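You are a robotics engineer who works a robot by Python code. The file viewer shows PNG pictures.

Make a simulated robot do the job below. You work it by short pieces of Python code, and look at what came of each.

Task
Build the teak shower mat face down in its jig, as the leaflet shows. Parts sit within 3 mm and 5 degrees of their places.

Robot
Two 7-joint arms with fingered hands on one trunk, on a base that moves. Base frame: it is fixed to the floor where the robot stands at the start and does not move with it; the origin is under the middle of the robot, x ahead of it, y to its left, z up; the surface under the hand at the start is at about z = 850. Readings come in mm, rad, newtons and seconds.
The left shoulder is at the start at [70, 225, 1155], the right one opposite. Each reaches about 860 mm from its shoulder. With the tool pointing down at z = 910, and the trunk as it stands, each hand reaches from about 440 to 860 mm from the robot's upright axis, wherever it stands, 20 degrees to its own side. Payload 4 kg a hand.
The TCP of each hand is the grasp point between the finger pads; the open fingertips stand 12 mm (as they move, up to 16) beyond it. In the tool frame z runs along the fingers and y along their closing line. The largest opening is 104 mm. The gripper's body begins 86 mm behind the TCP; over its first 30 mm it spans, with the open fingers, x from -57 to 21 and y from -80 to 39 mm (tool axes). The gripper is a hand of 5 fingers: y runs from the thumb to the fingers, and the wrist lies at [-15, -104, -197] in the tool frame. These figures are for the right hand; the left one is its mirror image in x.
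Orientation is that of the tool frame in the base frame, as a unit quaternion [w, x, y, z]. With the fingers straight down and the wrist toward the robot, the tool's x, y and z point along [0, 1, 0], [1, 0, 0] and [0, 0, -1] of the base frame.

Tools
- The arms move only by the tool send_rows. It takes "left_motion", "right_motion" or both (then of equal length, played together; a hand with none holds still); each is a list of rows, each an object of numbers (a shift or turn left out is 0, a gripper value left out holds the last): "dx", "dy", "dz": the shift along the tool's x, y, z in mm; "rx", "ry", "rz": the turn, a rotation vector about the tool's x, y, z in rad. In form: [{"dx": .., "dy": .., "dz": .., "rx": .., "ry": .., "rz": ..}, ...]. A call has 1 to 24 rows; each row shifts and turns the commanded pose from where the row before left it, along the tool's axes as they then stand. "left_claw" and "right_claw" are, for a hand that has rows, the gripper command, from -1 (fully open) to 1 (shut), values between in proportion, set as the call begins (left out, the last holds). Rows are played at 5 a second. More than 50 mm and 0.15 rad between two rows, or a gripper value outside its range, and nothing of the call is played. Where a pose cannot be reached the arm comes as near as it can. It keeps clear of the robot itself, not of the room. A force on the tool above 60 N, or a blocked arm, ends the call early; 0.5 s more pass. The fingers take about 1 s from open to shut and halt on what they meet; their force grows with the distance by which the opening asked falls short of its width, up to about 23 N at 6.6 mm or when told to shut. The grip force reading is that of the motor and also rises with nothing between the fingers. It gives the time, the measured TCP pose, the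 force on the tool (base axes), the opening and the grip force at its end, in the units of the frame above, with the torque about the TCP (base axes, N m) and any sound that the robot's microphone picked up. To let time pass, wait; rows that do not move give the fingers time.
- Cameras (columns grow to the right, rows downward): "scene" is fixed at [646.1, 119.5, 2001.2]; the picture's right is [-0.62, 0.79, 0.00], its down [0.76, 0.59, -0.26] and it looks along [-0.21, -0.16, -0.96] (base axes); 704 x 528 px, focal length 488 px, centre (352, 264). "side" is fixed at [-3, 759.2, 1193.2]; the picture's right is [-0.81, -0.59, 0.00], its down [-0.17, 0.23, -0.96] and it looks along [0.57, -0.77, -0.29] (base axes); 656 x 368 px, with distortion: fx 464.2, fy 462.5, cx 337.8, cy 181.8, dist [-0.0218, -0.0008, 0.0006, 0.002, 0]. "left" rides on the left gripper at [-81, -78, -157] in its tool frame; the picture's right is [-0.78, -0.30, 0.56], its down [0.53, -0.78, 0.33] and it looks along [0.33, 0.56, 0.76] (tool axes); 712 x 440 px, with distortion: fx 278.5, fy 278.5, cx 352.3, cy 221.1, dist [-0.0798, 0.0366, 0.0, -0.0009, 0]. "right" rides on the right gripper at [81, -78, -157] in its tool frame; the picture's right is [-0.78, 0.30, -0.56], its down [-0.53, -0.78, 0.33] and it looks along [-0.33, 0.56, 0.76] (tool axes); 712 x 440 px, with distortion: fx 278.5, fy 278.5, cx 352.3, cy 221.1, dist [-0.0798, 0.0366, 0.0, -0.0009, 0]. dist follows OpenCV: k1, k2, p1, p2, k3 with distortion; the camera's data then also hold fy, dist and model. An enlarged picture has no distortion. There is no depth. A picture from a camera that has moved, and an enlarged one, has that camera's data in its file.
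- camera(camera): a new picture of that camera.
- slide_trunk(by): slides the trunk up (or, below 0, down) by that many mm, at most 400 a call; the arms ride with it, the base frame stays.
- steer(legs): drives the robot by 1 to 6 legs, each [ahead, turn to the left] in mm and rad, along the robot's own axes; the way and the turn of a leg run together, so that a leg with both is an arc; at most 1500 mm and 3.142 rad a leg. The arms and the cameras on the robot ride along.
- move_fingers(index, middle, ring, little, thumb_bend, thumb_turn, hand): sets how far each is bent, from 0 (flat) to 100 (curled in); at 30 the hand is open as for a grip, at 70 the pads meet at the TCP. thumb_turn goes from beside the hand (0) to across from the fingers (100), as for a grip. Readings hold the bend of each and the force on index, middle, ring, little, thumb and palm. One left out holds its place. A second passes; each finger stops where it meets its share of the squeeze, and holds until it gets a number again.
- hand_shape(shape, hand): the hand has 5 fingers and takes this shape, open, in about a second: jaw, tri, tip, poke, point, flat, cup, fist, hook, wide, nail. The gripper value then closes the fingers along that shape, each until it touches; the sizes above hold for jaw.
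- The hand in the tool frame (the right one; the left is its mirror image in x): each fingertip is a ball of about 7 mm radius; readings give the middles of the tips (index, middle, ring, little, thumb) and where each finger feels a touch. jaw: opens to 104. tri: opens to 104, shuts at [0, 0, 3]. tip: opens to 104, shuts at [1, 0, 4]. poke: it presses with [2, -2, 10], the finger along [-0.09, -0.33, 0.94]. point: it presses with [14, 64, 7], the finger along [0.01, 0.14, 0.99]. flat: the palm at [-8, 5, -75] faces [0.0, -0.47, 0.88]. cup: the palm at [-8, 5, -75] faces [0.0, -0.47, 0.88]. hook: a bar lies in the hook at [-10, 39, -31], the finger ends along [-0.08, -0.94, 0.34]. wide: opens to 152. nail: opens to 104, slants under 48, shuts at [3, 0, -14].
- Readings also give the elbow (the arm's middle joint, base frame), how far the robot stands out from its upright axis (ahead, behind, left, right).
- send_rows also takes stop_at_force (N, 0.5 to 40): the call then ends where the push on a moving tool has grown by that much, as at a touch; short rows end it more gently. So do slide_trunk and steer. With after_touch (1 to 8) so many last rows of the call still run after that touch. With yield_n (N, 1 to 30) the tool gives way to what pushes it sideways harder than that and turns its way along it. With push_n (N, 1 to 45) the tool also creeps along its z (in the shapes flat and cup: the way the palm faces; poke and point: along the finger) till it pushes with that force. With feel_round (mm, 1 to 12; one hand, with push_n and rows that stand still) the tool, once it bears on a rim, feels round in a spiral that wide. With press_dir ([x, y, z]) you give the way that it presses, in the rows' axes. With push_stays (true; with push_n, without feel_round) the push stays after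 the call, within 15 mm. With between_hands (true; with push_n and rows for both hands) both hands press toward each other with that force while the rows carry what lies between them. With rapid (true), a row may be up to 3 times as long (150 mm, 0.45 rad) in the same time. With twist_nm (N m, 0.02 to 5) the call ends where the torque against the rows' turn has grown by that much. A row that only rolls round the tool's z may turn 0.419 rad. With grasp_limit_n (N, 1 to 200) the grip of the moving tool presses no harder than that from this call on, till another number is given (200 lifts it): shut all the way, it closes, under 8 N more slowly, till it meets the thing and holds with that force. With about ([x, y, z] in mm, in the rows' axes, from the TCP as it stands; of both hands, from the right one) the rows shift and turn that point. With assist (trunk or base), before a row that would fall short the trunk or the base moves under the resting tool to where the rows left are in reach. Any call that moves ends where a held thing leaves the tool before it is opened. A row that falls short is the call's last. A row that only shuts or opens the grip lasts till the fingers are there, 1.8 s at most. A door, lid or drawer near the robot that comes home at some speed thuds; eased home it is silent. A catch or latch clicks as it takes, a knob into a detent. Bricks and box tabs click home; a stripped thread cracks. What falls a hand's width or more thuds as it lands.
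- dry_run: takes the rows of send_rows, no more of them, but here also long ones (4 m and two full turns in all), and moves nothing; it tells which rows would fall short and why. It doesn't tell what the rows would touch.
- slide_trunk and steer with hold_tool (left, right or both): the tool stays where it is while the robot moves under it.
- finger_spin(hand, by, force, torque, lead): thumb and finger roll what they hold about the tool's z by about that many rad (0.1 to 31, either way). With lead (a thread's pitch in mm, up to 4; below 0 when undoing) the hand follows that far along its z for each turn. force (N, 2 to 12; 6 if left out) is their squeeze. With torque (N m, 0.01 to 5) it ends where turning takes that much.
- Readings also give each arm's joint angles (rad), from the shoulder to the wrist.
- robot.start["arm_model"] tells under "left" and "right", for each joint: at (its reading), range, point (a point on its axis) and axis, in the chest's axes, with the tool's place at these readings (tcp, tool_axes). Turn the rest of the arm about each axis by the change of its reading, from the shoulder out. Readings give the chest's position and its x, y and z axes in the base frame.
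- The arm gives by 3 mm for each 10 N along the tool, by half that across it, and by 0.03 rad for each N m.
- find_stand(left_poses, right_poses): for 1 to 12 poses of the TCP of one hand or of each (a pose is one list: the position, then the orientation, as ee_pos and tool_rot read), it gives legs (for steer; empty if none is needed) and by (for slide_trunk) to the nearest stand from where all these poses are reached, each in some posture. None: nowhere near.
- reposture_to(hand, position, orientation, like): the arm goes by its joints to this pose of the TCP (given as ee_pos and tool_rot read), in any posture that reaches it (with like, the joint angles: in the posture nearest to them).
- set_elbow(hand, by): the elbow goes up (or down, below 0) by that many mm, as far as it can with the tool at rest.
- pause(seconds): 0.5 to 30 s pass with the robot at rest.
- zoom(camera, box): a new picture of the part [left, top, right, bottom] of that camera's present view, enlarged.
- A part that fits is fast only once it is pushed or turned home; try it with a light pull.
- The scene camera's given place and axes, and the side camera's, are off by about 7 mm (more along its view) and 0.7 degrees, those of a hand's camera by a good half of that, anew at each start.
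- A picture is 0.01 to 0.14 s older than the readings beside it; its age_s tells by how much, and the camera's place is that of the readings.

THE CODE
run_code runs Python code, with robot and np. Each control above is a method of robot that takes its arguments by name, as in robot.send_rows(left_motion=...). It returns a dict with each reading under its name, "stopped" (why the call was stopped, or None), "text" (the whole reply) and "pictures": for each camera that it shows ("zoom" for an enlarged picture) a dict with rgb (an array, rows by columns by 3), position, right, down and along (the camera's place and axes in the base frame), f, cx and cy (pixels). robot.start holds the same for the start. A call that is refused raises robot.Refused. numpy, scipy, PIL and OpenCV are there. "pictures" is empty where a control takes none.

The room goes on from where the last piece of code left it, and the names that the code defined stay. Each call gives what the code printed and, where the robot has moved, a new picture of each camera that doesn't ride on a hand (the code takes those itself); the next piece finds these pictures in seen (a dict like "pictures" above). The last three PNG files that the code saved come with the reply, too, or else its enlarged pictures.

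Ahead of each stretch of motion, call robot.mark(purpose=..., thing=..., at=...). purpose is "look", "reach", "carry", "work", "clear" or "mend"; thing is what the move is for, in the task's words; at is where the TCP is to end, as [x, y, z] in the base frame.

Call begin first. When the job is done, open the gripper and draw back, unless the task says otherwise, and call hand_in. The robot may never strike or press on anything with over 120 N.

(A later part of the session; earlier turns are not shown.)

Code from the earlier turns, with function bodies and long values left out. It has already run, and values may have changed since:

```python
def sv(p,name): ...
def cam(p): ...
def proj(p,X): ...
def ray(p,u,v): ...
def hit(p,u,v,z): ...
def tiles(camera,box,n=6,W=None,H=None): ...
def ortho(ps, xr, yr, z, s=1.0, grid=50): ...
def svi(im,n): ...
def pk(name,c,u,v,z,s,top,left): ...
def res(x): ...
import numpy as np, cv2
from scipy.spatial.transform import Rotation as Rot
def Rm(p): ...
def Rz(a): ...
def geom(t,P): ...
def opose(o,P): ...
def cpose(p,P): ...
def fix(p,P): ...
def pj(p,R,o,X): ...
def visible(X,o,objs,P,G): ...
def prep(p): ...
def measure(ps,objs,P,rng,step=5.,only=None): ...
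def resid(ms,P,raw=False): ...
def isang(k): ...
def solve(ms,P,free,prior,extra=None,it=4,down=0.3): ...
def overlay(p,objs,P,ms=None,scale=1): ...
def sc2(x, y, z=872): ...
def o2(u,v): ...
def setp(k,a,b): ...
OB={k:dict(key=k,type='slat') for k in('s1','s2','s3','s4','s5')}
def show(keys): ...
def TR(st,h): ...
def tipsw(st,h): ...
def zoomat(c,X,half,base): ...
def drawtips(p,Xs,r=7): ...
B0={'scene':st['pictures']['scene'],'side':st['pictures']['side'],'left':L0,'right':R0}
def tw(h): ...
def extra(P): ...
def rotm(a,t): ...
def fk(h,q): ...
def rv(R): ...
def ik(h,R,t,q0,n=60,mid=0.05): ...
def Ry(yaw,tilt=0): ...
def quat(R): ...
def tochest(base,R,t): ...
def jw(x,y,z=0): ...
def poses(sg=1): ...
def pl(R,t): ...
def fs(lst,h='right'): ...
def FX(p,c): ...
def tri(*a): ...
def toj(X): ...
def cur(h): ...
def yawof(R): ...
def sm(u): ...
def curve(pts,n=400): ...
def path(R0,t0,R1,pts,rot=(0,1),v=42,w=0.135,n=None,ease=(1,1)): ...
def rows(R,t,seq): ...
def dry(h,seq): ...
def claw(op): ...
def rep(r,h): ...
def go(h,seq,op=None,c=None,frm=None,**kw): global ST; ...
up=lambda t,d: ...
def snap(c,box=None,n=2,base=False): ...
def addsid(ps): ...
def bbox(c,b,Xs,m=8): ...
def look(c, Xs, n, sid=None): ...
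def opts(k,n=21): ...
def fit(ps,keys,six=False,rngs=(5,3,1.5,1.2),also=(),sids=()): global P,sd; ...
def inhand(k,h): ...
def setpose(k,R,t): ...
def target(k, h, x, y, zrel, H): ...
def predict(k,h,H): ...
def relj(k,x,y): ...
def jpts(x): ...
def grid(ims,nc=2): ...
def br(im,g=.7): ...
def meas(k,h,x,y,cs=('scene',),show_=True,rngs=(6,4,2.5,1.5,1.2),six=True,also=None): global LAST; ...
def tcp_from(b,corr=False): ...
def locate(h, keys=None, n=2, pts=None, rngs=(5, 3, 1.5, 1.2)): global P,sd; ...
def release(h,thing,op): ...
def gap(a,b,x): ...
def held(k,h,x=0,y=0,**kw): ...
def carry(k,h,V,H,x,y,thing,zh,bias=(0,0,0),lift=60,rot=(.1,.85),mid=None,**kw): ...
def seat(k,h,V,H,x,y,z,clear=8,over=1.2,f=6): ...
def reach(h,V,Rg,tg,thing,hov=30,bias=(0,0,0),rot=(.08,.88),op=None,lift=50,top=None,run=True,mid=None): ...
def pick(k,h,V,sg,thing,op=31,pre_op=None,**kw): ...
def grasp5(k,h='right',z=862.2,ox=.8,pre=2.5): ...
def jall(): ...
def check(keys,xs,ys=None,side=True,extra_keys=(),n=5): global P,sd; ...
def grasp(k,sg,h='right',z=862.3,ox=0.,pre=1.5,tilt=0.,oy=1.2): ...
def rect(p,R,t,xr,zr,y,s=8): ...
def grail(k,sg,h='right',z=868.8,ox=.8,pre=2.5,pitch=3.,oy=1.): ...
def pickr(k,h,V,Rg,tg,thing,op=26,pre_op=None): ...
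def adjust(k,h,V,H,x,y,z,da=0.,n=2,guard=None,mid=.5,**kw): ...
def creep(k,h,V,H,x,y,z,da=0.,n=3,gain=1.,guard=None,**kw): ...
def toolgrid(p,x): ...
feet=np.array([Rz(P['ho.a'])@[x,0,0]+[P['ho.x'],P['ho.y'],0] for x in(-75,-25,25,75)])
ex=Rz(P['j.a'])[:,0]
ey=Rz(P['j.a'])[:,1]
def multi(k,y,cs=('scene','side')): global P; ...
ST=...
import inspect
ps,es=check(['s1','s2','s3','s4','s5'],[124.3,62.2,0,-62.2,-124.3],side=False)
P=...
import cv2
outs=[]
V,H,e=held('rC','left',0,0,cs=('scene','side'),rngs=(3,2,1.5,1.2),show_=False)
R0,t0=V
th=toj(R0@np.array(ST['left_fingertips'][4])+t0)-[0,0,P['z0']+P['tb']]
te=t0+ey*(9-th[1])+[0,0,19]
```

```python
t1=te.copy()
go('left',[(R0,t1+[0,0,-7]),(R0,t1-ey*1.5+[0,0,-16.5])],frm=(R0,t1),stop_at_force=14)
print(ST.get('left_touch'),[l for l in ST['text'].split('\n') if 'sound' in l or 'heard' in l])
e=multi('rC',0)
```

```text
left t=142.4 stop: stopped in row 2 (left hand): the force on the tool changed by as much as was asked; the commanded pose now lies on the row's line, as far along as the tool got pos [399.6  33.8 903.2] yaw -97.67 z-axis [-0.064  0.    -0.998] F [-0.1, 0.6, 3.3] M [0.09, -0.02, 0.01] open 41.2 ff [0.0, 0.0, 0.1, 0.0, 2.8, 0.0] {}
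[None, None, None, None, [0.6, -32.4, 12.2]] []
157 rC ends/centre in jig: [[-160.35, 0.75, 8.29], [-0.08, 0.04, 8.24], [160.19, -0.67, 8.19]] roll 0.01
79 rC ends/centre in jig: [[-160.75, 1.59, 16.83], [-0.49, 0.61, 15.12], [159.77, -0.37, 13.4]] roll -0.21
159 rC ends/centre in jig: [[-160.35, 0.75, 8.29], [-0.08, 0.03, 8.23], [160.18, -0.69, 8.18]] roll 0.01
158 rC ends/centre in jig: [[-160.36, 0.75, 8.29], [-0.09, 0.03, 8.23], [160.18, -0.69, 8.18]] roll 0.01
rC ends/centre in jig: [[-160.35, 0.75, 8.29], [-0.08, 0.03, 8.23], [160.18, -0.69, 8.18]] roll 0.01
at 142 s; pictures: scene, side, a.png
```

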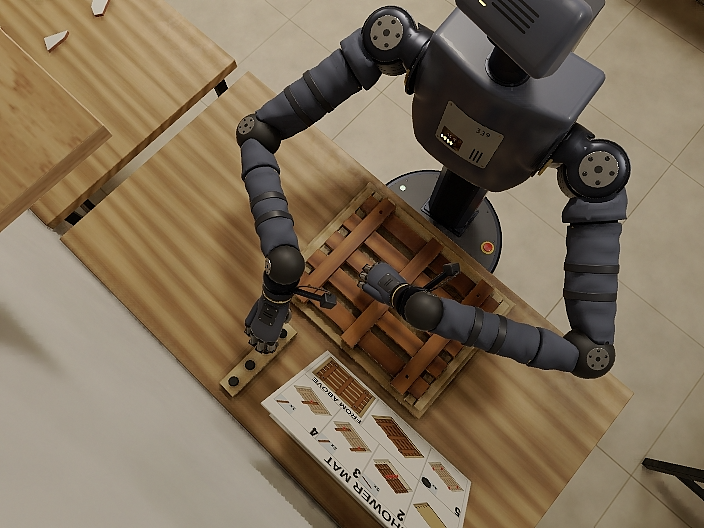

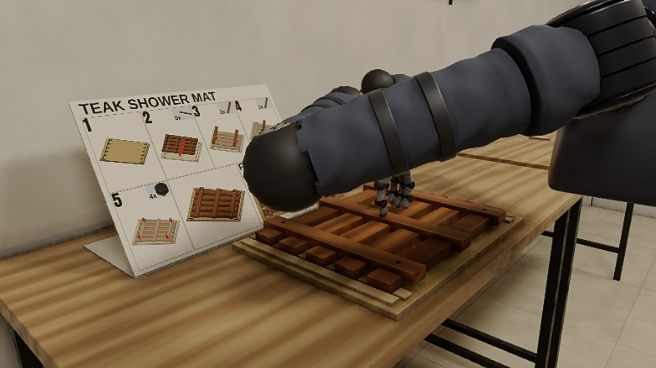

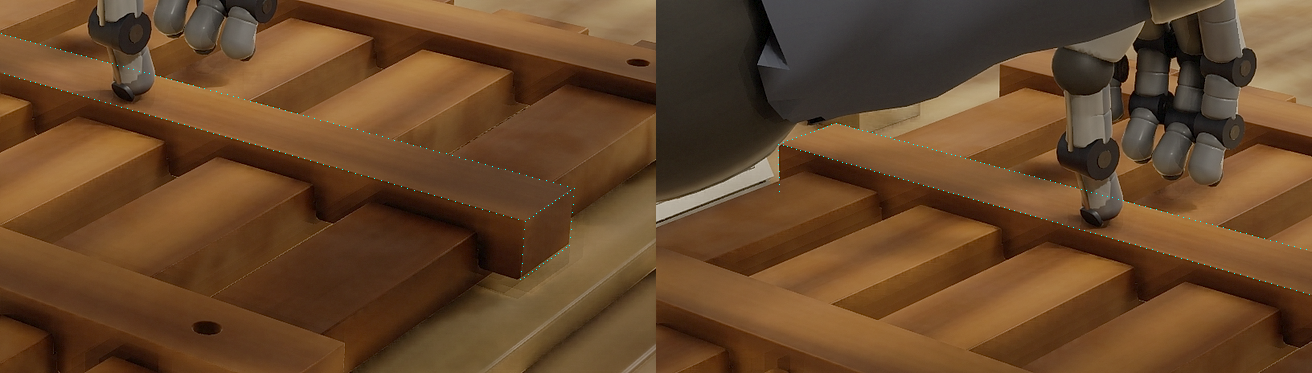

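```python
R0,t0=cur('left'); te=np.array([436,348,1207.])
seq=path(R0,t0,Ry(-100),[up(t0,50),up(t0,140)+[0,40,0],np.array([430,250,1150.]),te],rot=(.1,.9),v=44,w=.14)
d=robot.dry_run(left_motion=rows(R0,t0,seq))['text']; print(len(seq),d[:200])
if d.startswith('every'):
    robot.mark(purpose='clear',thing='plain middle rail',at=[float(v) for v in te]); go('left',seq)
    ps,es=check(['s1','s2','s3','s4','s5','rA','rB','rC'],[124.3,62.2,0,-62.2,-124.3,0,0,0],[0,0,0,0,0,-150,150,0])
```

```text
13 every row is in reach
left fingertips at the last pose, as now bent (base frame): [[426.0, 324.0, 1199.0], [443.0, 321.0, 1200.0], [459.0, 317.0, 1203.0], [474.0, 314.0, 1215.0], [442.0, 379.0, 1200.0
left t=145.5 stop: None pos [ 436.5  351.  1203.4] yaw -100.33 z-axis [-0.004 -0.004 -1.   ] F [0.4, 0.0, 0.3] M [0.0, 0.0, -0.02] open 41.3 ff [0.0, 0.0, 0.0, 0.1, 0.0, 0.0] {}
n 5128 0.1 0.25
s1 ends/centre in jig: [[0.29, 200.76, 1.65], [0.14, 0.57, 1.77], [-0.02, -199.63, 1.89]] roll 0.16
s2 ends/centre in jig: [[0.28, 200.51, 1.63], [0.11, 0.31, 1.79], [-0.05, -199.88, 1.94]] roll 0.16
s3 ends/centre in jig: [[-0.14, -199.16, 2.0], [0.05, 1.04, 1.85], [0.24, 201.23, 1.71]] roll -0.15
s4 ends/centre in jig: [[0.02, -199.47, 1.88], [0.12, 0.72, 1.91], [0.22, 200.92, 1.94]] roll -0.11
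s5 ends/centre in jig: [[-0.88, -198.8, 2.13], [-0.23, 1.4, 2.16], [0.42, 201.59, 2.18]] roll -0.07
rA ends/centre in jig: [[-160.52, -0.2, 8.22], [-0.25, -0.57, 8.23], [160.03, -0.93, 8.24]] roll -0.04
rB ends/centre in jig: [[-160.22, 0.98, 8.32], [0.05, 0.18, 8.27], [160.32, -0.62, 8.22]] roll 0.03
rC ends/centre in jig: [[-160.35, 0.75, 8.26], [-0.08, -0.02, 8.24], [160.19, -0.8, 8.21]] roll 0.08
at 146 s; pictures: scene, side, 955_zoom.png, 956_zoom.png, 957_zoom.png
```

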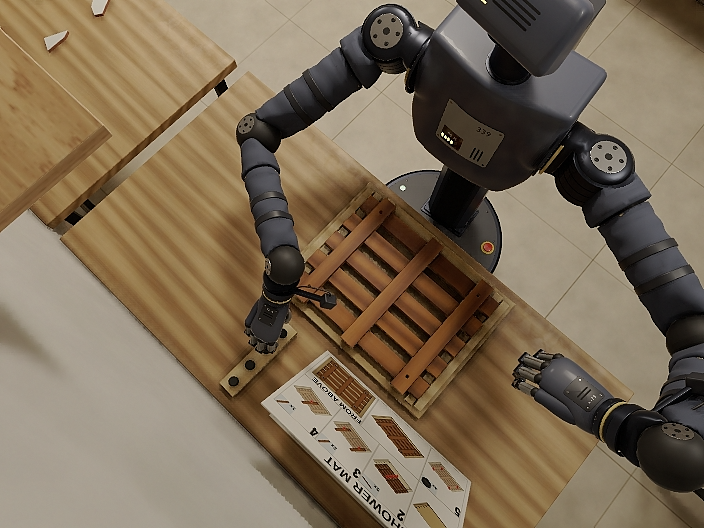

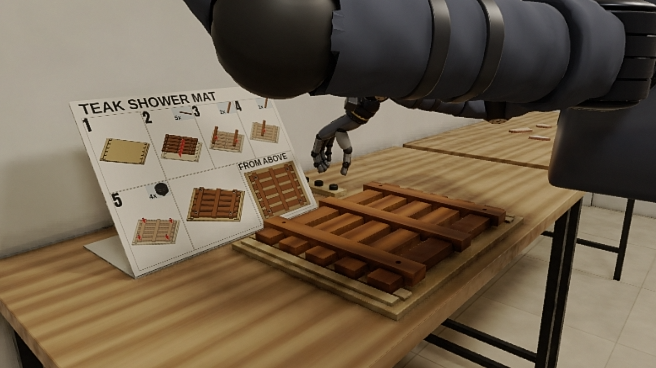

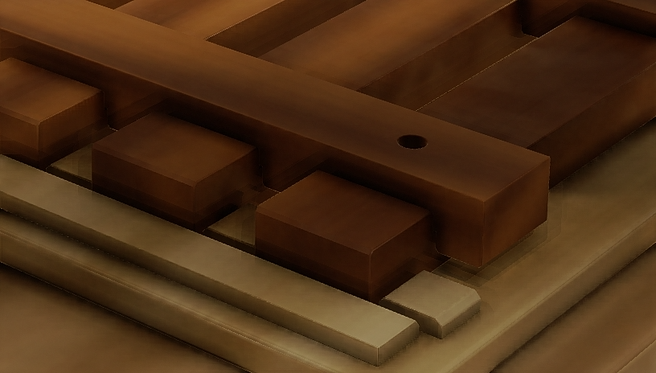

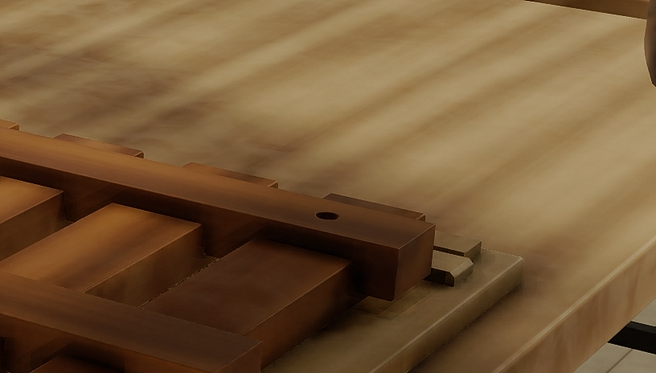

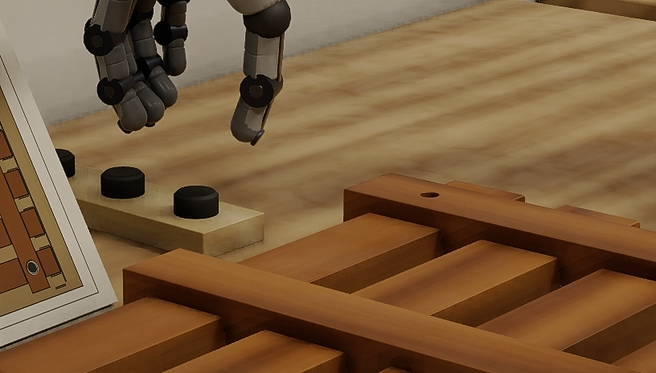

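```python
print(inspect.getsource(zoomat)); 
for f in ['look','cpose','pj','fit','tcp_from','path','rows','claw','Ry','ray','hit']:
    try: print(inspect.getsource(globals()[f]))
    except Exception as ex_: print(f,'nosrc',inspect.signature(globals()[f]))
print(feet)
pts=np.array([[*feet[0][:2],868],[*feet[2][:2],862]])
VR,b,q=locate('right',pts=pts)
svi(br(grid([overlay(p,list(OB.values()),P) for p in [b]+q])),'a.png')
```

```text
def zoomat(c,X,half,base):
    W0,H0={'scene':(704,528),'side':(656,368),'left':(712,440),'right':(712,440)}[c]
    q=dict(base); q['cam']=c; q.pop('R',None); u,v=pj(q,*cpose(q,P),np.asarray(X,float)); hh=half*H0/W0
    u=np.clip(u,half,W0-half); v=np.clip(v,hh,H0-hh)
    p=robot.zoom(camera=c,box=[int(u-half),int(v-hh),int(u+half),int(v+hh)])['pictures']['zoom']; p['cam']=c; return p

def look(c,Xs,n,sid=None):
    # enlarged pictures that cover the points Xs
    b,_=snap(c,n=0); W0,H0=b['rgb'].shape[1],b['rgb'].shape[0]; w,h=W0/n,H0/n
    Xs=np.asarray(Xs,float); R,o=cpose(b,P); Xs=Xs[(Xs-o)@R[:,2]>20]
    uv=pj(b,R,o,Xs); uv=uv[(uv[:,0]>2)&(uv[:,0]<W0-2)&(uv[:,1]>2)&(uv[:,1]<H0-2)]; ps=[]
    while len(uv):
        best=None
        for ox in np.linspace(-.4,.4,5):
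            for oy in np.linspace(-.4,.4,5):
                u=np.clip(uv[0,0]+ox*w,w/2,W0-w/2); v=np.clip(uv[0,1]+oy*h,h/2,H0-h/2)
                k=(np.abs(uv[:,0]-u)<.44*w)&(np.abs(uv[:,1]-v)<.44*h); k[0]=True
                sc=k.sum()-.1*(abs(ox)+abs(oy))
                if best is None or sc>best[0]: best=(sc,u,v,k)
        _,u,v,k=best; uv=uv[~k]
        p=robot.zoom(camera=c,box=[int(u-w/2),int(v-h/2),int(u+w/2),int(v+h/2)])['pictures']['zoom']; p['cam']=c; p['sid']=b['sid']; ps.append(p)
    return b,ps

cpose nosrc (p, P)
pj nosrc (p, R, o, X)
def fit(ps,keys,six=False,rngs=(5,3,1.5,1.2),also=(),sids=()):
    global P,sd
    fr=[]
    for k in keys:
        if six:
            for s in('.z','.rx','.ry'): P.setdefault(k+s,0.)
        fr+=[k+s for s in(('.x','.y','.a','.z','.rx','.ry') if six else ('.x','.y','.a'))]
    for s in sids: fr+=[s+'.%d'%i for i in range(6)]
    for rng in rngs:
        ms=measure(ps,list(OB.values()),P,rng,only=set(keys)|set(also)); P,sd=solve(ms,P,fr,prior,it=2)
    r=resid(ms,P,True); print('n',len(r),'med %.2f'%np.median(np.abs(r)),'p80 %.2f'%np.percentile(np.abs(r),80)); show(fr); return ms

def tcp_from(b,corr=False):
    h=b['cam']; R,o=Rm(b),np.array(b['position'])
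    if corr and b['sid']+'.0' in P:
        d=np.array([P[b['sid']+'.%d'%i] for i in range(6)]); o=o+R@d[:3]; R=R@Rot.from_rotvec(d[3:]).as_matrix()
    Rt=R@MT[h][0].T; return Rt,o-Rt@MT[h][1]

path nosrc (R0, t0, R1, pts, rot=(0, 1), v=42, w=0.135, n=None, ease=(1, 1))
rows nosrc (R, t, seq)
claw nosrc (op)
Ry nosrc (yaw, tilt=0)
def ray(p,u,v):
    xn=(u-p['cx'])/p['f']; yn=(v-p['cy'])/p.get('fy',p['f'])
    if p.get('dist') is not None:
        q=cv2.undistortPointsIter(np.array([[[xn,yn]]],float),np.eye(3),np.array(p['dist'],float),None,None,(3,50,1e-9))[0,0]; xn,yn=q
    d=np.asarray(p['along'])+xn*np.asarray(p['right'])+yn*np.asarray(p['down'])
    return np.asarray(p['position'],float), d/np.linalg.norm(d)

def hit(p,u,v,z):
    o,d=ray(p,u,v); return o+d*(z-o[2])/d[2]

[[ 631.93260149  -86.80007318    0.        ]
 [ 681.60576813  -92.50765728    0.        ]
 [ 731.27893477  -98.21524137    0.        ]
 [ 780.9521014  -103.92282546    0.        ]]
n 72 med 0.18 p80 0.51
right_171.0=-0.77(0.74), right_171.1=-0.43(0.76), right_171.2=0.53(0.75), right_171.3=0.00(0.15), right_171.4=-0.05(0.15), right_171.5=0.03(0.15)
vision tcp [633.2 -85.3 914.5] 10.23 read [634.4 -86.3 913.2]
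at 146 s; pictures: a.png
```

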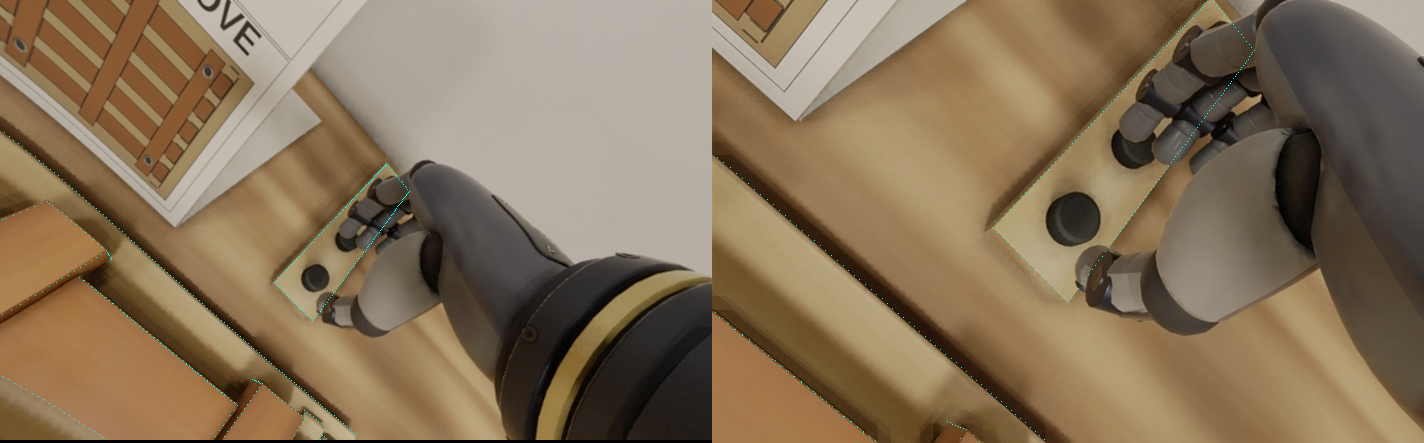

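```python
from scipy.spatial import ConvexHull
from scipy.ndimage import map_coordinates, gaussian_filter
from scipy.optimize import least_squares
FG=dict(r=11.,h=11.,c=1.8,sr=3.9,sl=10.,tl=3.,tr=2.5)
AN=np.linspace(0,2*np.pi,96,endpoint=False)
def ring(r,z): return np.c_[r*np.cos(AN),r*np.sin(AN),np.full(len(AN),z)]
def fbodies(G): return [np.r_[ring(G['r'],0),ring(G['r'],G['h']-G['c']),ring(G['r']-G['c'],G['h'])],np.r_[ring(G['sr'],0),ring(G['sr'],-G['sl']+G['tl']),ring(G['tr'],-G['sl'])]]
def fR(x): return Rot.from_rotvec([x[3],x[4],0]).as_matrix()
def fproj(p,x,G):
    R,o=cpose(p,P); return [pj(p,R,o,B@fR(x).T+x[:3]) for B in fbodies(G)]
def fedges(p,x,G,rng,stem):
    U=fproj(p,x,G); im=p.setdefault('fl',gaussian_filter(p['rgb'].astype(float),(.7,.7,0))); R,o=cpose(p,P)
    s=p['f']/((x[:3]-o)@R[:,2]); out=[]; hulls=[ConvexHull(u) for u in U]; h_,w_=im.shape[:2]
    for bi in((0,1) if stem else (0,)):
        v=U[bi][hulls[bi].vertices]; v=np.r_[v,v[:1]]; L=np.r_[0,np.cumsum(np.linalg.norm(np.diff(v,axis=0),axis=1))]
        for d in np.arange(0,L[-1],max(.8*s,2)):
            i=np.searchsorted(L,d,'right')-1; tg=(v[i+1]-v[i])/(L[i+1]-L[i]); c=v[i]+tg*(d-L[i]); n=np.array([tg[1],-tg[0]])
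            if n@(c-U[bi].mean(0))<0: n=-n
            if stem and np.max(hulls[1-bi].equations@np.r_[c,1])<.7*s: continue
            ts=np.arange(-rng*s-3,rng*s+3.01,.25); q=c+ts[:,None]*n
            if q.min()<1 or q[:,0].max()>w_-2 or q[:,1].max()>h_-2: continue
            v3=np.stack([map_coordinates(im[...,k],[q[:,1]+OFF,q[:,0]+OFF],order=1) for k in range(3)],1)
            f=v3[:,0]-.5*v3[:,2]; g=np.gradient(f); g[:10]=0; g[-10:]=0; j=int(np.argmax(g))
            if j<=10 or j>=len(g)-11: continue
            a,b_=v3[j-10],v3[j+10]
            if a[0]>62 or a[0]-a[2]>16 or b_[0]-b_[2]<17 or b_[0]-a[0]<16: continue
            k=slice(j-6,j+7); w=np.clip(g[k]-.5*g[j],0,None); out.append((bi,c+n*(ts[k]@w/w.sum()),n,s))
    return out
OFF=0.
def ffit(ps,x0,G=None,stem=False,rngs=(3,1.5,1.,.8),free=(),sig=(5,5,5,.15,.15),show_=True,name='a.png'):
    G=dict(G or FG); x=np.array(x0,float); x00=x.copy(); g0=[G[k] for k in free]
    for rng in rngs:
        E=[fedges(p,x,G,rng,stem) for p in ps]
        def res(z):
            g=dict(G); g.update(zip(free,z[5:])); r=[]
            for p,e in zip(ps,E):
                U=fproj(p,z[:5],g); r+=[(c@n-np.max(U[bi]@n))/s/(.12 if p['cam'] in('left','right') else .2) for bi,c,n,s in e]
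            return np.r_[r,(z[:5]-x00)/sig,(z[5:]-g0)/3.]
        so=least_squares(res,np.r_[x,[G[k] for k in free]],loss='soft_l1',x_scale=[1,1,1,.1,.1]+[1]*len(free),diff_step=None); x=so.x[:5]; G.update(zip(free,so.x[5:]))
    sd_=np.sqrt(np.diag(np.linalg.inv(so.jac.T@so.jac)))
    print('foot',x[:3].round(2),'tilt deg',np.degrees(x[3:]).round(1),'sd',sd_[:3].round(2),np.degrees(sd_[3:5]).round(1),'n',[len(e) for e in E],'med %.2f'%np.median(np.abs(so.fun)),{k:round(G[k],2) for k in free})
    if show_:
        ims=[]
        for p,e in zip(ps,E):
            U=fproj(p,x,G); c=np.r_[U[0],U[1]].mean(0); R,o=cpose(p,P); s=p['f']/((x[:3]-o)@R[:,2]); k=480/(56*s)
            M=np.array([[k,0,240-k*(c[0]+OFF)],[0,k,240-k*(c[1]+OFF)]]); im=np.ascontiguousarray(br(cv2.warpAffine(p['rgb'],M,(480,480),flags=cv2.INTER_CUBIC)))
            for u in U:
                v=(u[ConvexHull(u).vertices]-c)*k+240; cv2.polylines(im,[np.round(v*16).astype(np.int32)],True,(0,255,255),1,cv2.LINE_AA,4)
            for _,pt,_,_ in e: cv2.circle(im,tuple(np.round((pt-c)*k+240).astype(int)),1,(255,0,0),-1)
            ims.append(im)
        svi(np.concatenate(ims,1),name)
    return x,G
def fpics(X,b,cs=('side','scene'),half=70):
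    p=zoomat('right',X,half,b); p['sid']=b['sid']; return [p]+[zoomat(c,X,{'side':55,'scene':59}[c],B0[c]) for c in cs]
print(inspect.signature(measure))
x0=np.r_[feet[0][:2],862.0,0,0]
fp=fpics(x0[:3]+[0,0,5],b)
xf,G=ffit(fp,x0,free=('r','h'),sig=(5,5,5,.002,.002))
print(P['z0']+P['hH'])
```

```text
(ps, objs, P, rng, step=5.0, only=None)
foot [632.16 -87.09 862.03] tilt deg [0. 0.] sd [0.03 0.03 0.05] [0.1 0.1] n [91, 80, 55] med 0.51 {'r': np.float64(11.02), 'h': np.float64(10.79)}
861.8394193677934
at 146 s; pictures: a.png
```

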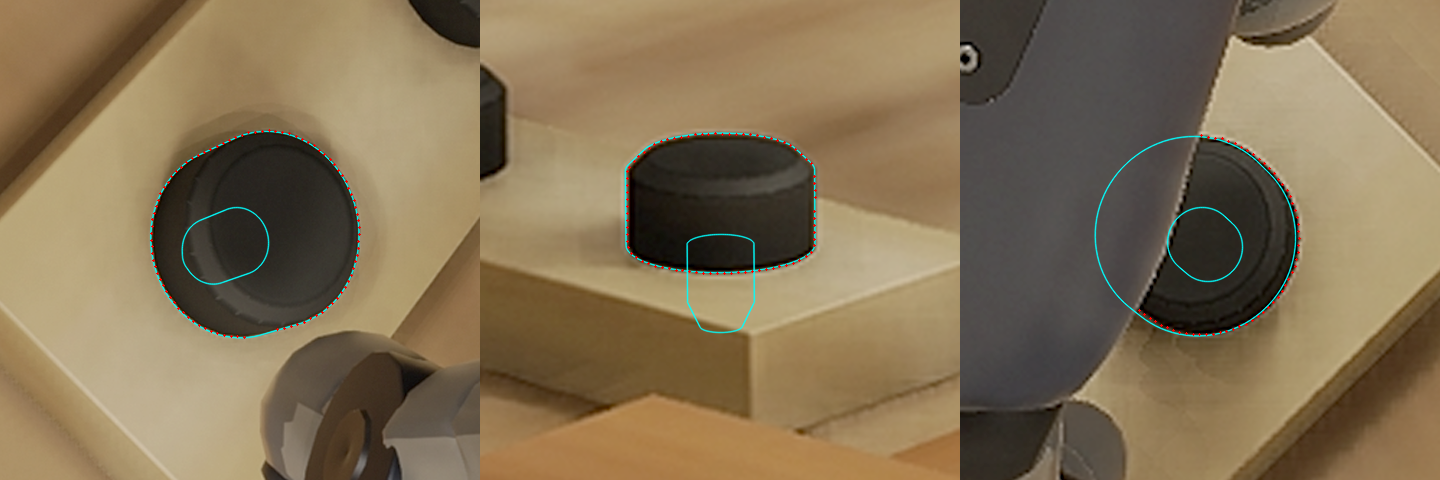

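```python
FG['h']=10.8
def tipview(h,V,ps,name='b.png',half=45,r=7.3):
    T=np.array(ST[h+'_fingertips'])@V[0].T+V[1]; ims=[]
    for p in ps:
        R,o=cpose(p,P); c=pj(p,R,o,V[1]+V[0][:,2]*4); s=p['f']/((V[1]-o)@R[:,2]); k=600/(2*half*s)
        M=np.array([[k,0,300-k*c[0]],[0,k,300-k*c[1]]]); im=np.ascontiguousarray(br(cv2.warpAffine(p['rgb'],M,(600,600),flags=cv2.INTER_CUBIC)))
        for t in T[[0,1,2,4]]:
            d=(t-o)/np.linalg.norm(t-o); a=np.cross(d,[0,0,1.]); a/=np.linalg.norm(a); b_=np.cross(d,a)
            v=(pj(p,R,o,t+r*(np.cos(AN)[:,None]*a+np.sin(AN)[:,None]*b_))-c)*k+300; cv2.polylines(im,[np.round(v*16).astype(np.int32)],True,(0,255,0),1,cv2.LINE_AA,4)
        ims.append(im)
    svi(np.concatenate(ims,1),name)
tp=fpics(VR[1],b,half=110)
tipview('right',VR,tp); print(ST['right_fingertips'])
```

```text
[[6.2, 28.6, 3.8], [-9.9, 27.8, 4.4], [-27.0, 29.1, 0.6], [-43.3, 31.8, -12.6], [0.7, -29.0, 3.4]]
at 146 s; pictures: b.png
```

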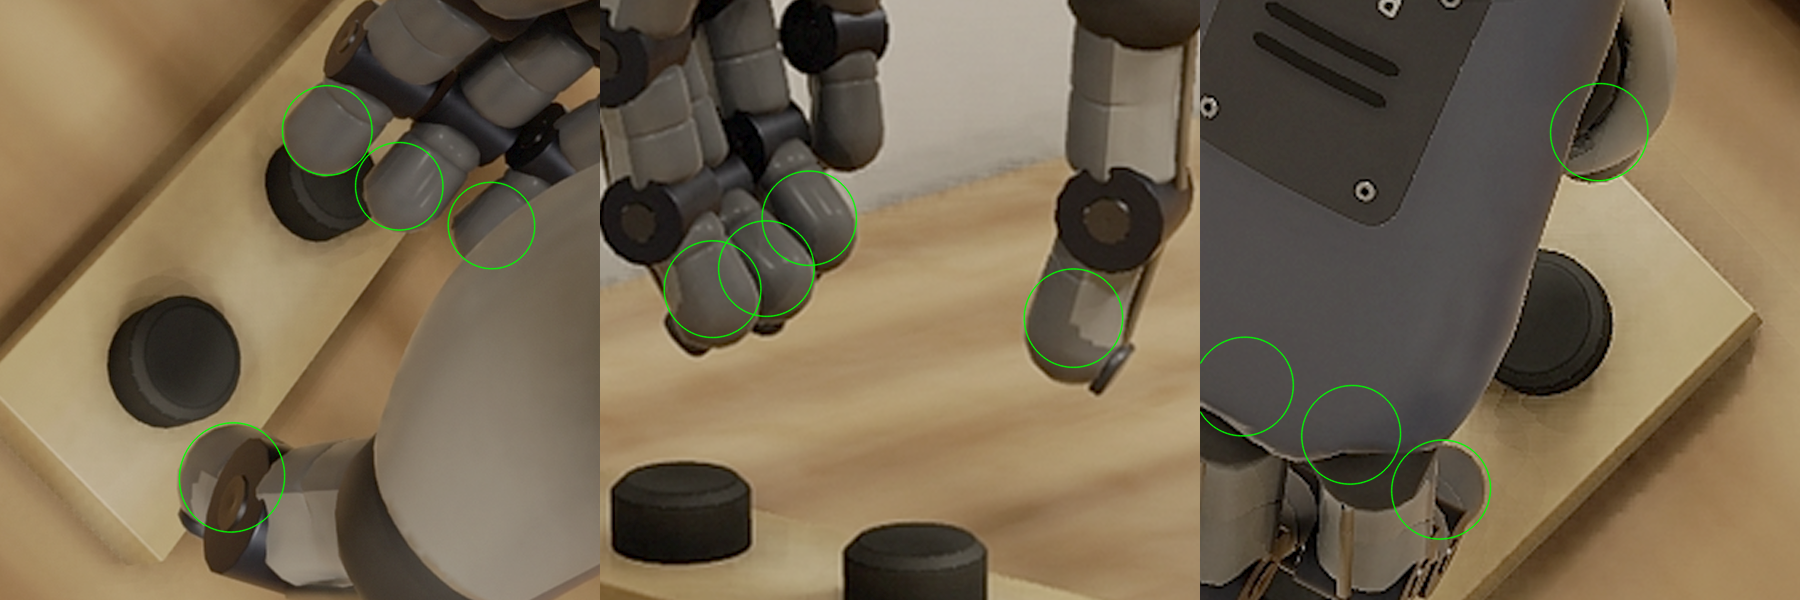

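```python
HOFF=np.array([-1.8,.8,0.])
def gfoot(xf,yaw,z=875.6):
    R=Ry(yaw); return R,np.r_[(xf[:3]-R@HOFF)[:2],z]
def fdown(V,Rg,tg,op=36,thing='foot'):
    dz=V[1][2]-tg[2]
    seq=[(Rot.from_rotvec(rv(Rg@V[0].T)*.8).as_matrix()@V[0],np.r_[(V[1]+(tg-V[1])*.8)[:2],tg[2]+dz*.7]),(Rg,up(tg,dz*.25)),(Rg,tg)]
    go('right',seq,frm=V,op=op)
def fmeas(x0,extra=None,stem=False,cs=('side','scene'),free=(),sig=(5,5,5,.15,.15),rngs=(3,1.5,1.,.8),name='a.png',keys=None):
    pts=np.array([x0[:3]+[0,0,5]]+([] if extra is None else list(extra)))
    V,b,q=locate('right',pts=pts,keys=keys)
    fp=fpics(x0[:3]+[0,0,2],b,cs); x,G=ffit(fp,x0,stem=stem,free=free,sig=sig,rngs=rngs,name=name)
    H=(V[0].T@fR(x),V[0].T@(x[:3]-V[1])); print('in hand',H[1].round(2),'axis',H[0][:,2].round(3))
    globals().update(FB=b,FP=fp,FGl=G); return V,x,H
Rg,tg=gfoot(xf,10.); print(tg)
robot.mark(purpose='reach',thing='foot',at=[float(v) for v in tg])
fdown(VR,Rg,tg)
JP=[jw(150,-150,888),jw(170,-200,860),jw(150,0,888),np.r_[feet[2][:2],862]]
V,x,H=fmeas(xf,JP); tipview('right',V,FP)
```

```text
[631.06058281 -85.45433616 875.6       ]
right t=146.6 stop: None pos [632.3 -85.6 874.6] yaw 10.07 z-axis [ 0.005  0.003 -1.   ] F [-1.0, -0.6, 1.1] M [-0.01, -0.08, -0.04] open 35.9 ff [0.0, 1.7, 0.1, 0.0, 0.0, 0.1] {}
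n 243 med 0.33 p80 0.53
right_172.0=0.82(0.58), right_172.1=0.39(0.58), right_172.2=-0.10(0.54), right_172.3=0.02(0.14), right_172.4=0.10(0.14), right_172.5=0.04(0.11)
vision tcp [631.2 -85.  877. ] 10.22 read [632.3 -85.6 874.6]
foot [632.72 -87.15 862.01] tilt deg [ 0.1 -1.2] sd [0.04 0.03 0.05] [0.3 0.4] n [92, 83, 26] med 0.78 {}
in hand [-2.39  0.94 15.04] axis [-0.    -0.013 -1.   ]
at 147 s; pictures: scene, side, a.png, b.png
```

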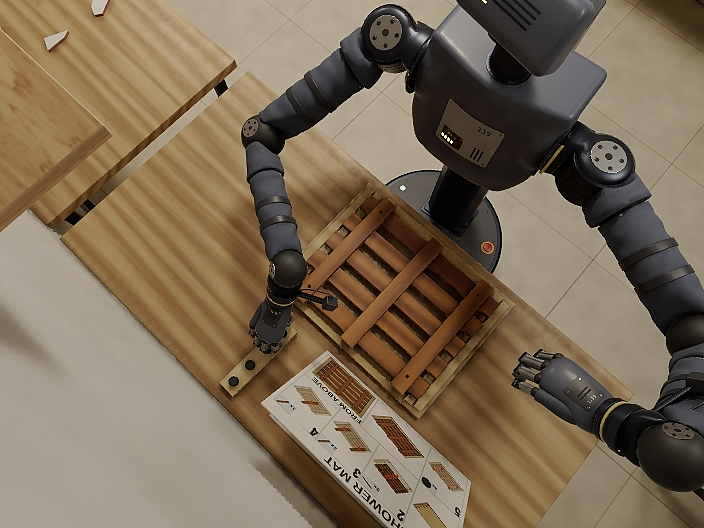

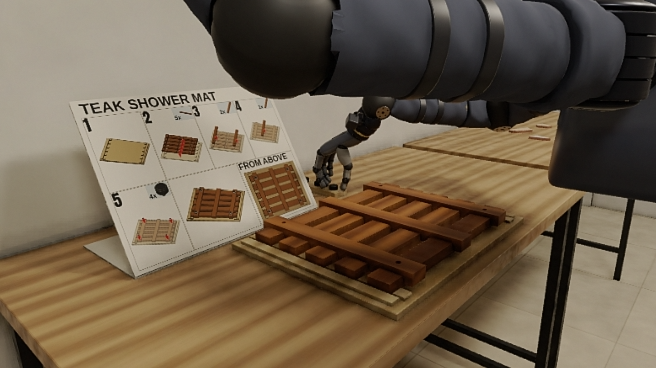

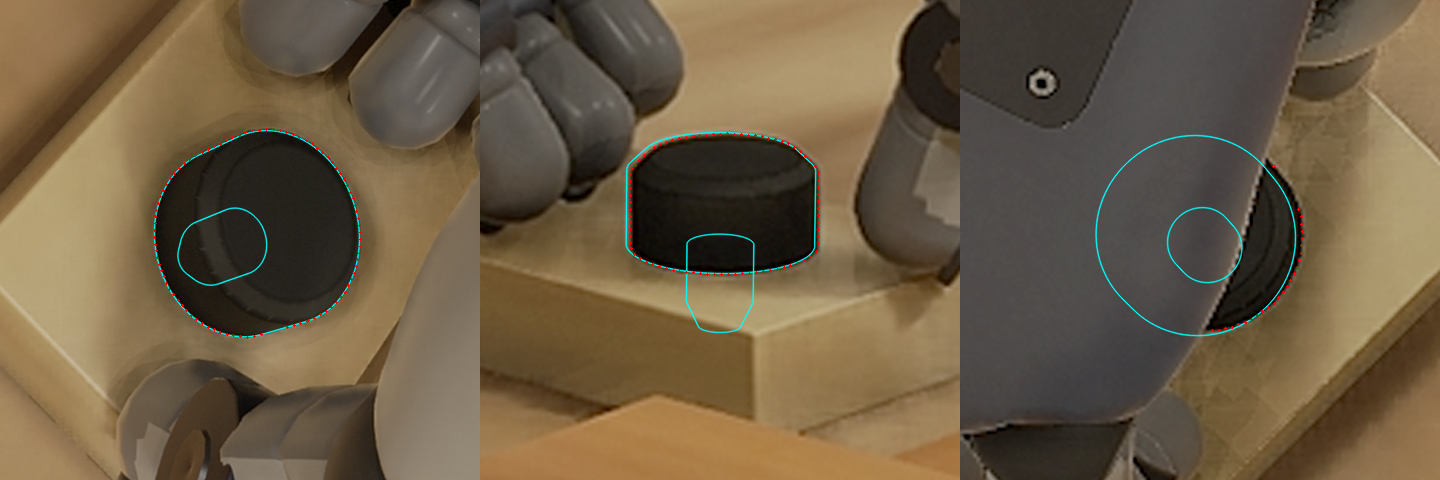

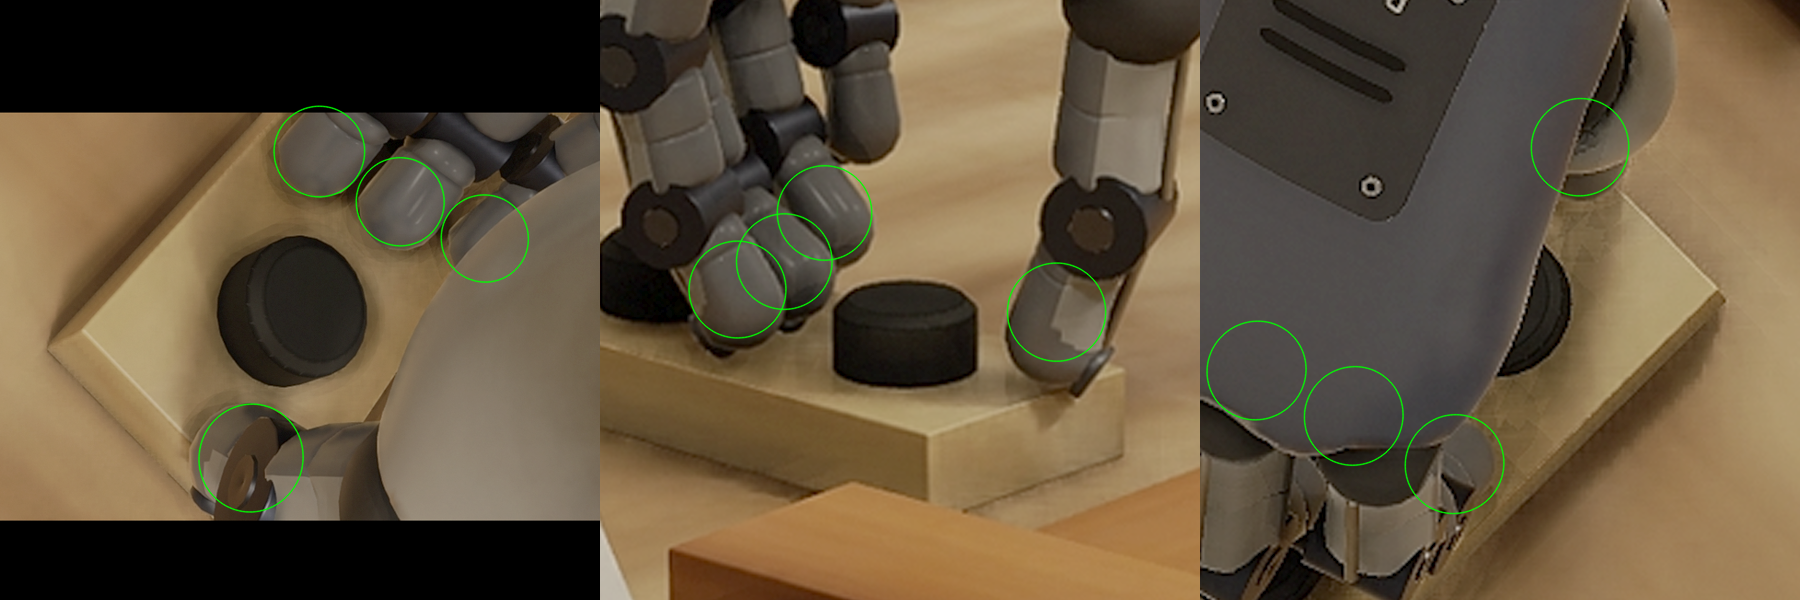

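```python
go('right',[cur('right')],op=12,grasp_limit_n=10); print(ST['right_fingertips'],ST.get('right_touch'))
V,x,H=fmeas(x,JP); tipview('right',V,FP)
```

```text
right t=147.7 stop: None pos [632.  -85.2 874.4] yaw 10.14 z-axis [ 0.007  0.005 -1.   ] F [-0.6, 0.2, 3.1] M [0.02, -0.01, 0.0] open 18.5 ff [4.7, 1.6, 0.1, 0.0, 7.9, 0.0] {}
[[5.6, 16.5, 4.1], [-11.0, 15.4, 2.6], [-26.3, 11.6, -0.2], [-43.6, 14.6, -11.5], [0.3, -14.5, 1.9]] [[4.0, 13.0, 3.9], [-9.3, 11.0, 3.0], None, None, [0.2, -8.5, 3.3]]
n 245 med 0.45 p80 0.70
right_173.0=0.60(0.57), right_173.1=0.84(0.55), right_173.2=0.65(0.49), right_173.3=0.00(0.14), right_173.4=0.08(0.14), right_173.5=0.04(0.11)
vision tcp [630.9 -84.9 876. ] 10.25 read [632.  -85.2 874.4]
foot [633.96 -86.86 862.65] tilt deg [-0.7  2.3] sd [0.07 0.04 0.08] [0.4 0.5] n [48, 32, 26] med 0.62 {}
in hand [-2.51  2.54 13.35] axis [ 0.005  0.048 -0.999]
at 148 s; pictures: scene, side, a.png, b.png
```

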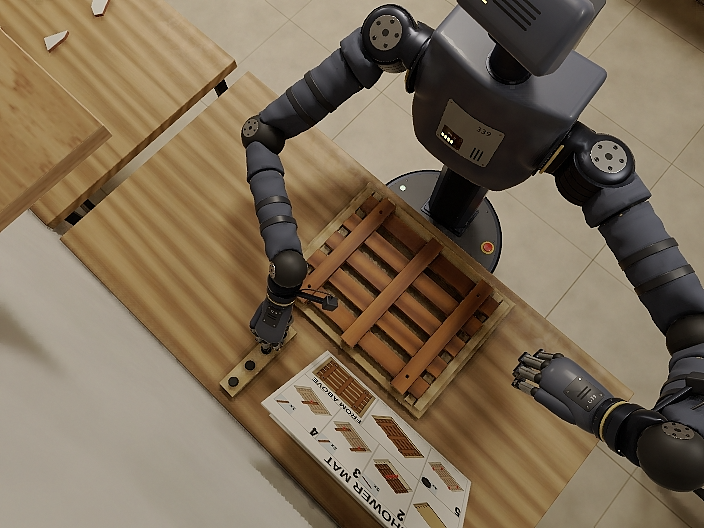

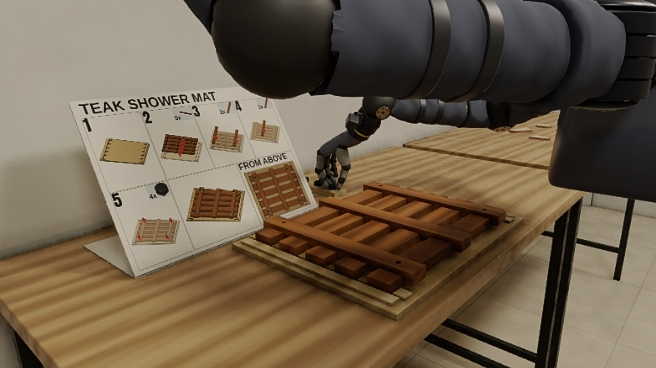

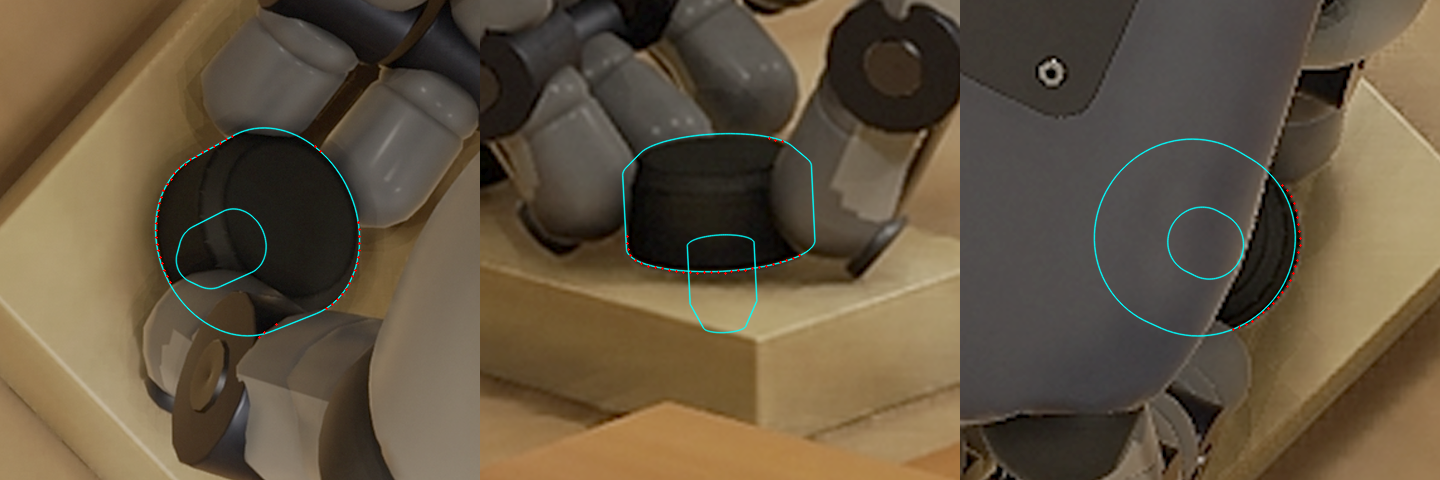

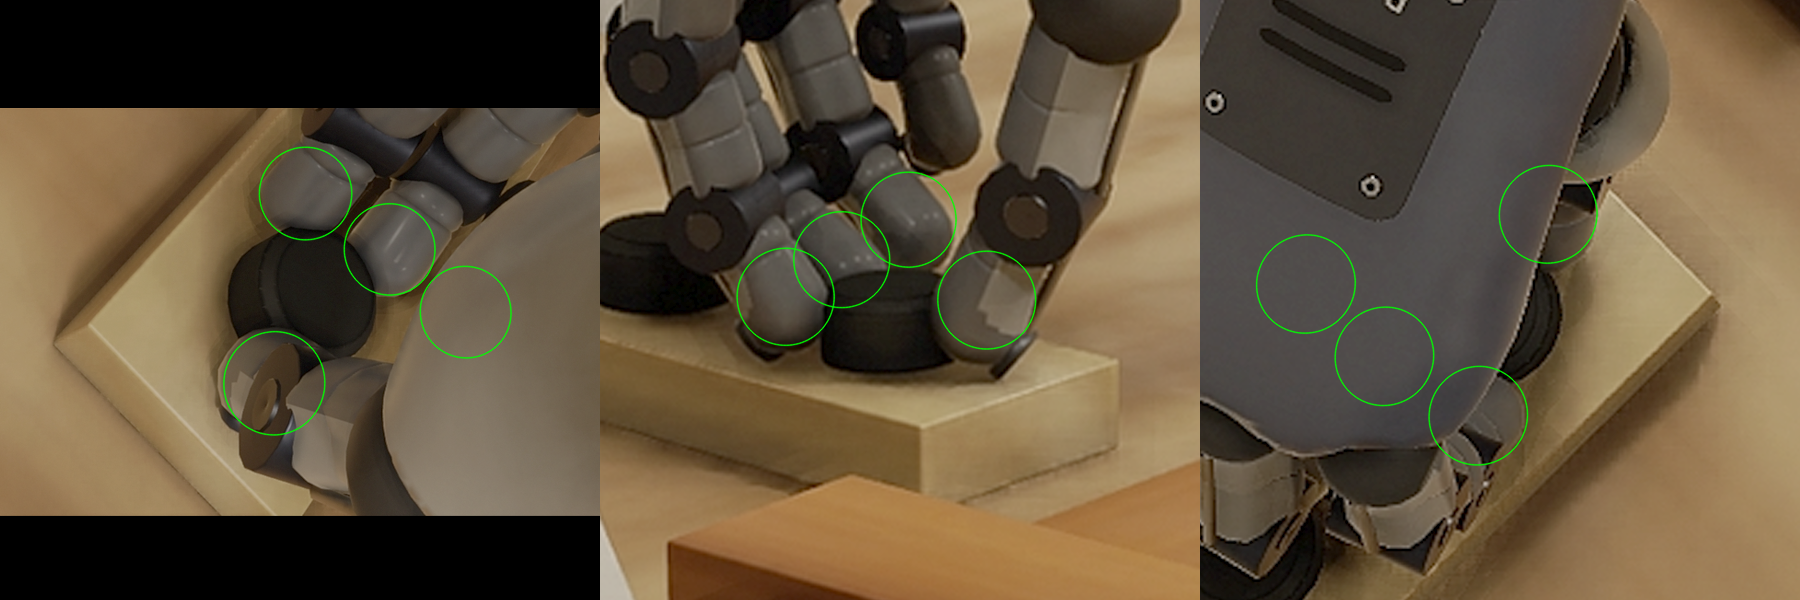

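```python
def holes():
    o={}
    for k,n in(('rA','R'),('rB','L')):
        R,t=opose(OB[k],P)
        for s in(1,-1):
            X=t+R@np.array([s*P['rph'],0,P['rH']]); o[('far' if toj(X)[0]>0 else 'near')+n]=X
    return o
HO=holes(); print({k:v.round(2).tolist() for k,v in HO.items()})
R0,t0=V
robot.mark(purpose='carry',thing='foot',at=[float(v) for v in up(HO['farR'],14)])
go('right',[(R0,up(t0,d)) for d in(6,14,24,40)],frm=V); print(ST['right_fingertips'],ST.get('right_touch'))
V,x,H=fmeas(x+[0,0,40,0,0],JP,stem=True,free=('sr','sl','tl','tr'),rngs=(4,3,1.5,1.,.8))
```

```text
{'farR': [510.51, -103.61, 887.94], 'nearR': [262.87, -82.92, 887.92], 'farL': [535.12, 195.77, 887.93], 'nearL': [287.54, 217.12, 888.01]}
right t=149.0 stop: None pos [632.9 -85.7 916.4] yaw 10.14 z-axis [ 0.007  0.005 -1.   ] F [-0.2, 0.8, 0.1] M [0.0, -0.05, 0.03] open 16.6 ff [3.5, 1.9, 0.1, 0.0, 4.7, 0.0] {}
[[5.9, 15.9, 4.3], [-11.1, 16.1, 4.1], [-27.3, 10.9, -0.1], [-43.6, 14.6, -11.5], [0.3, -14.5, 1.9]] [[3.7, 12.7, 4.5], [-7.8, 11.6, 4.1], None, None, [-1.0, -9.3, 2.7]]
n 153 med 0.36 p80 0.81
right_174.0=-0.17(0.65), right_174.1=0.14(0.65), right_174.2=1.20(0.57), right_174.3=0.00(0.14), right_174.4=-0.01(0.14), right_174.5=0.00(0.13)
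vision tcp [631.8 -85.3 915.9] 10.23 read [632.9 -85.7 916.4]
foot [634.32 -87.35 902.36] tilt deg [0.2 4.4] sd [0.04 0.03 0.07] [0.3 0.4] n [48, 46, 22] med 0.24 {'sr': np.float64(3.9), 'sl': np.float64(9.82), 'tl': np.float64(3.0), 'tr': np.float64(2.96)}
in hand [-2.46  2.04 13.53] axis [-0.014  0.078 -0.997]
at 149 s; pictures: scene, side, a.png
```

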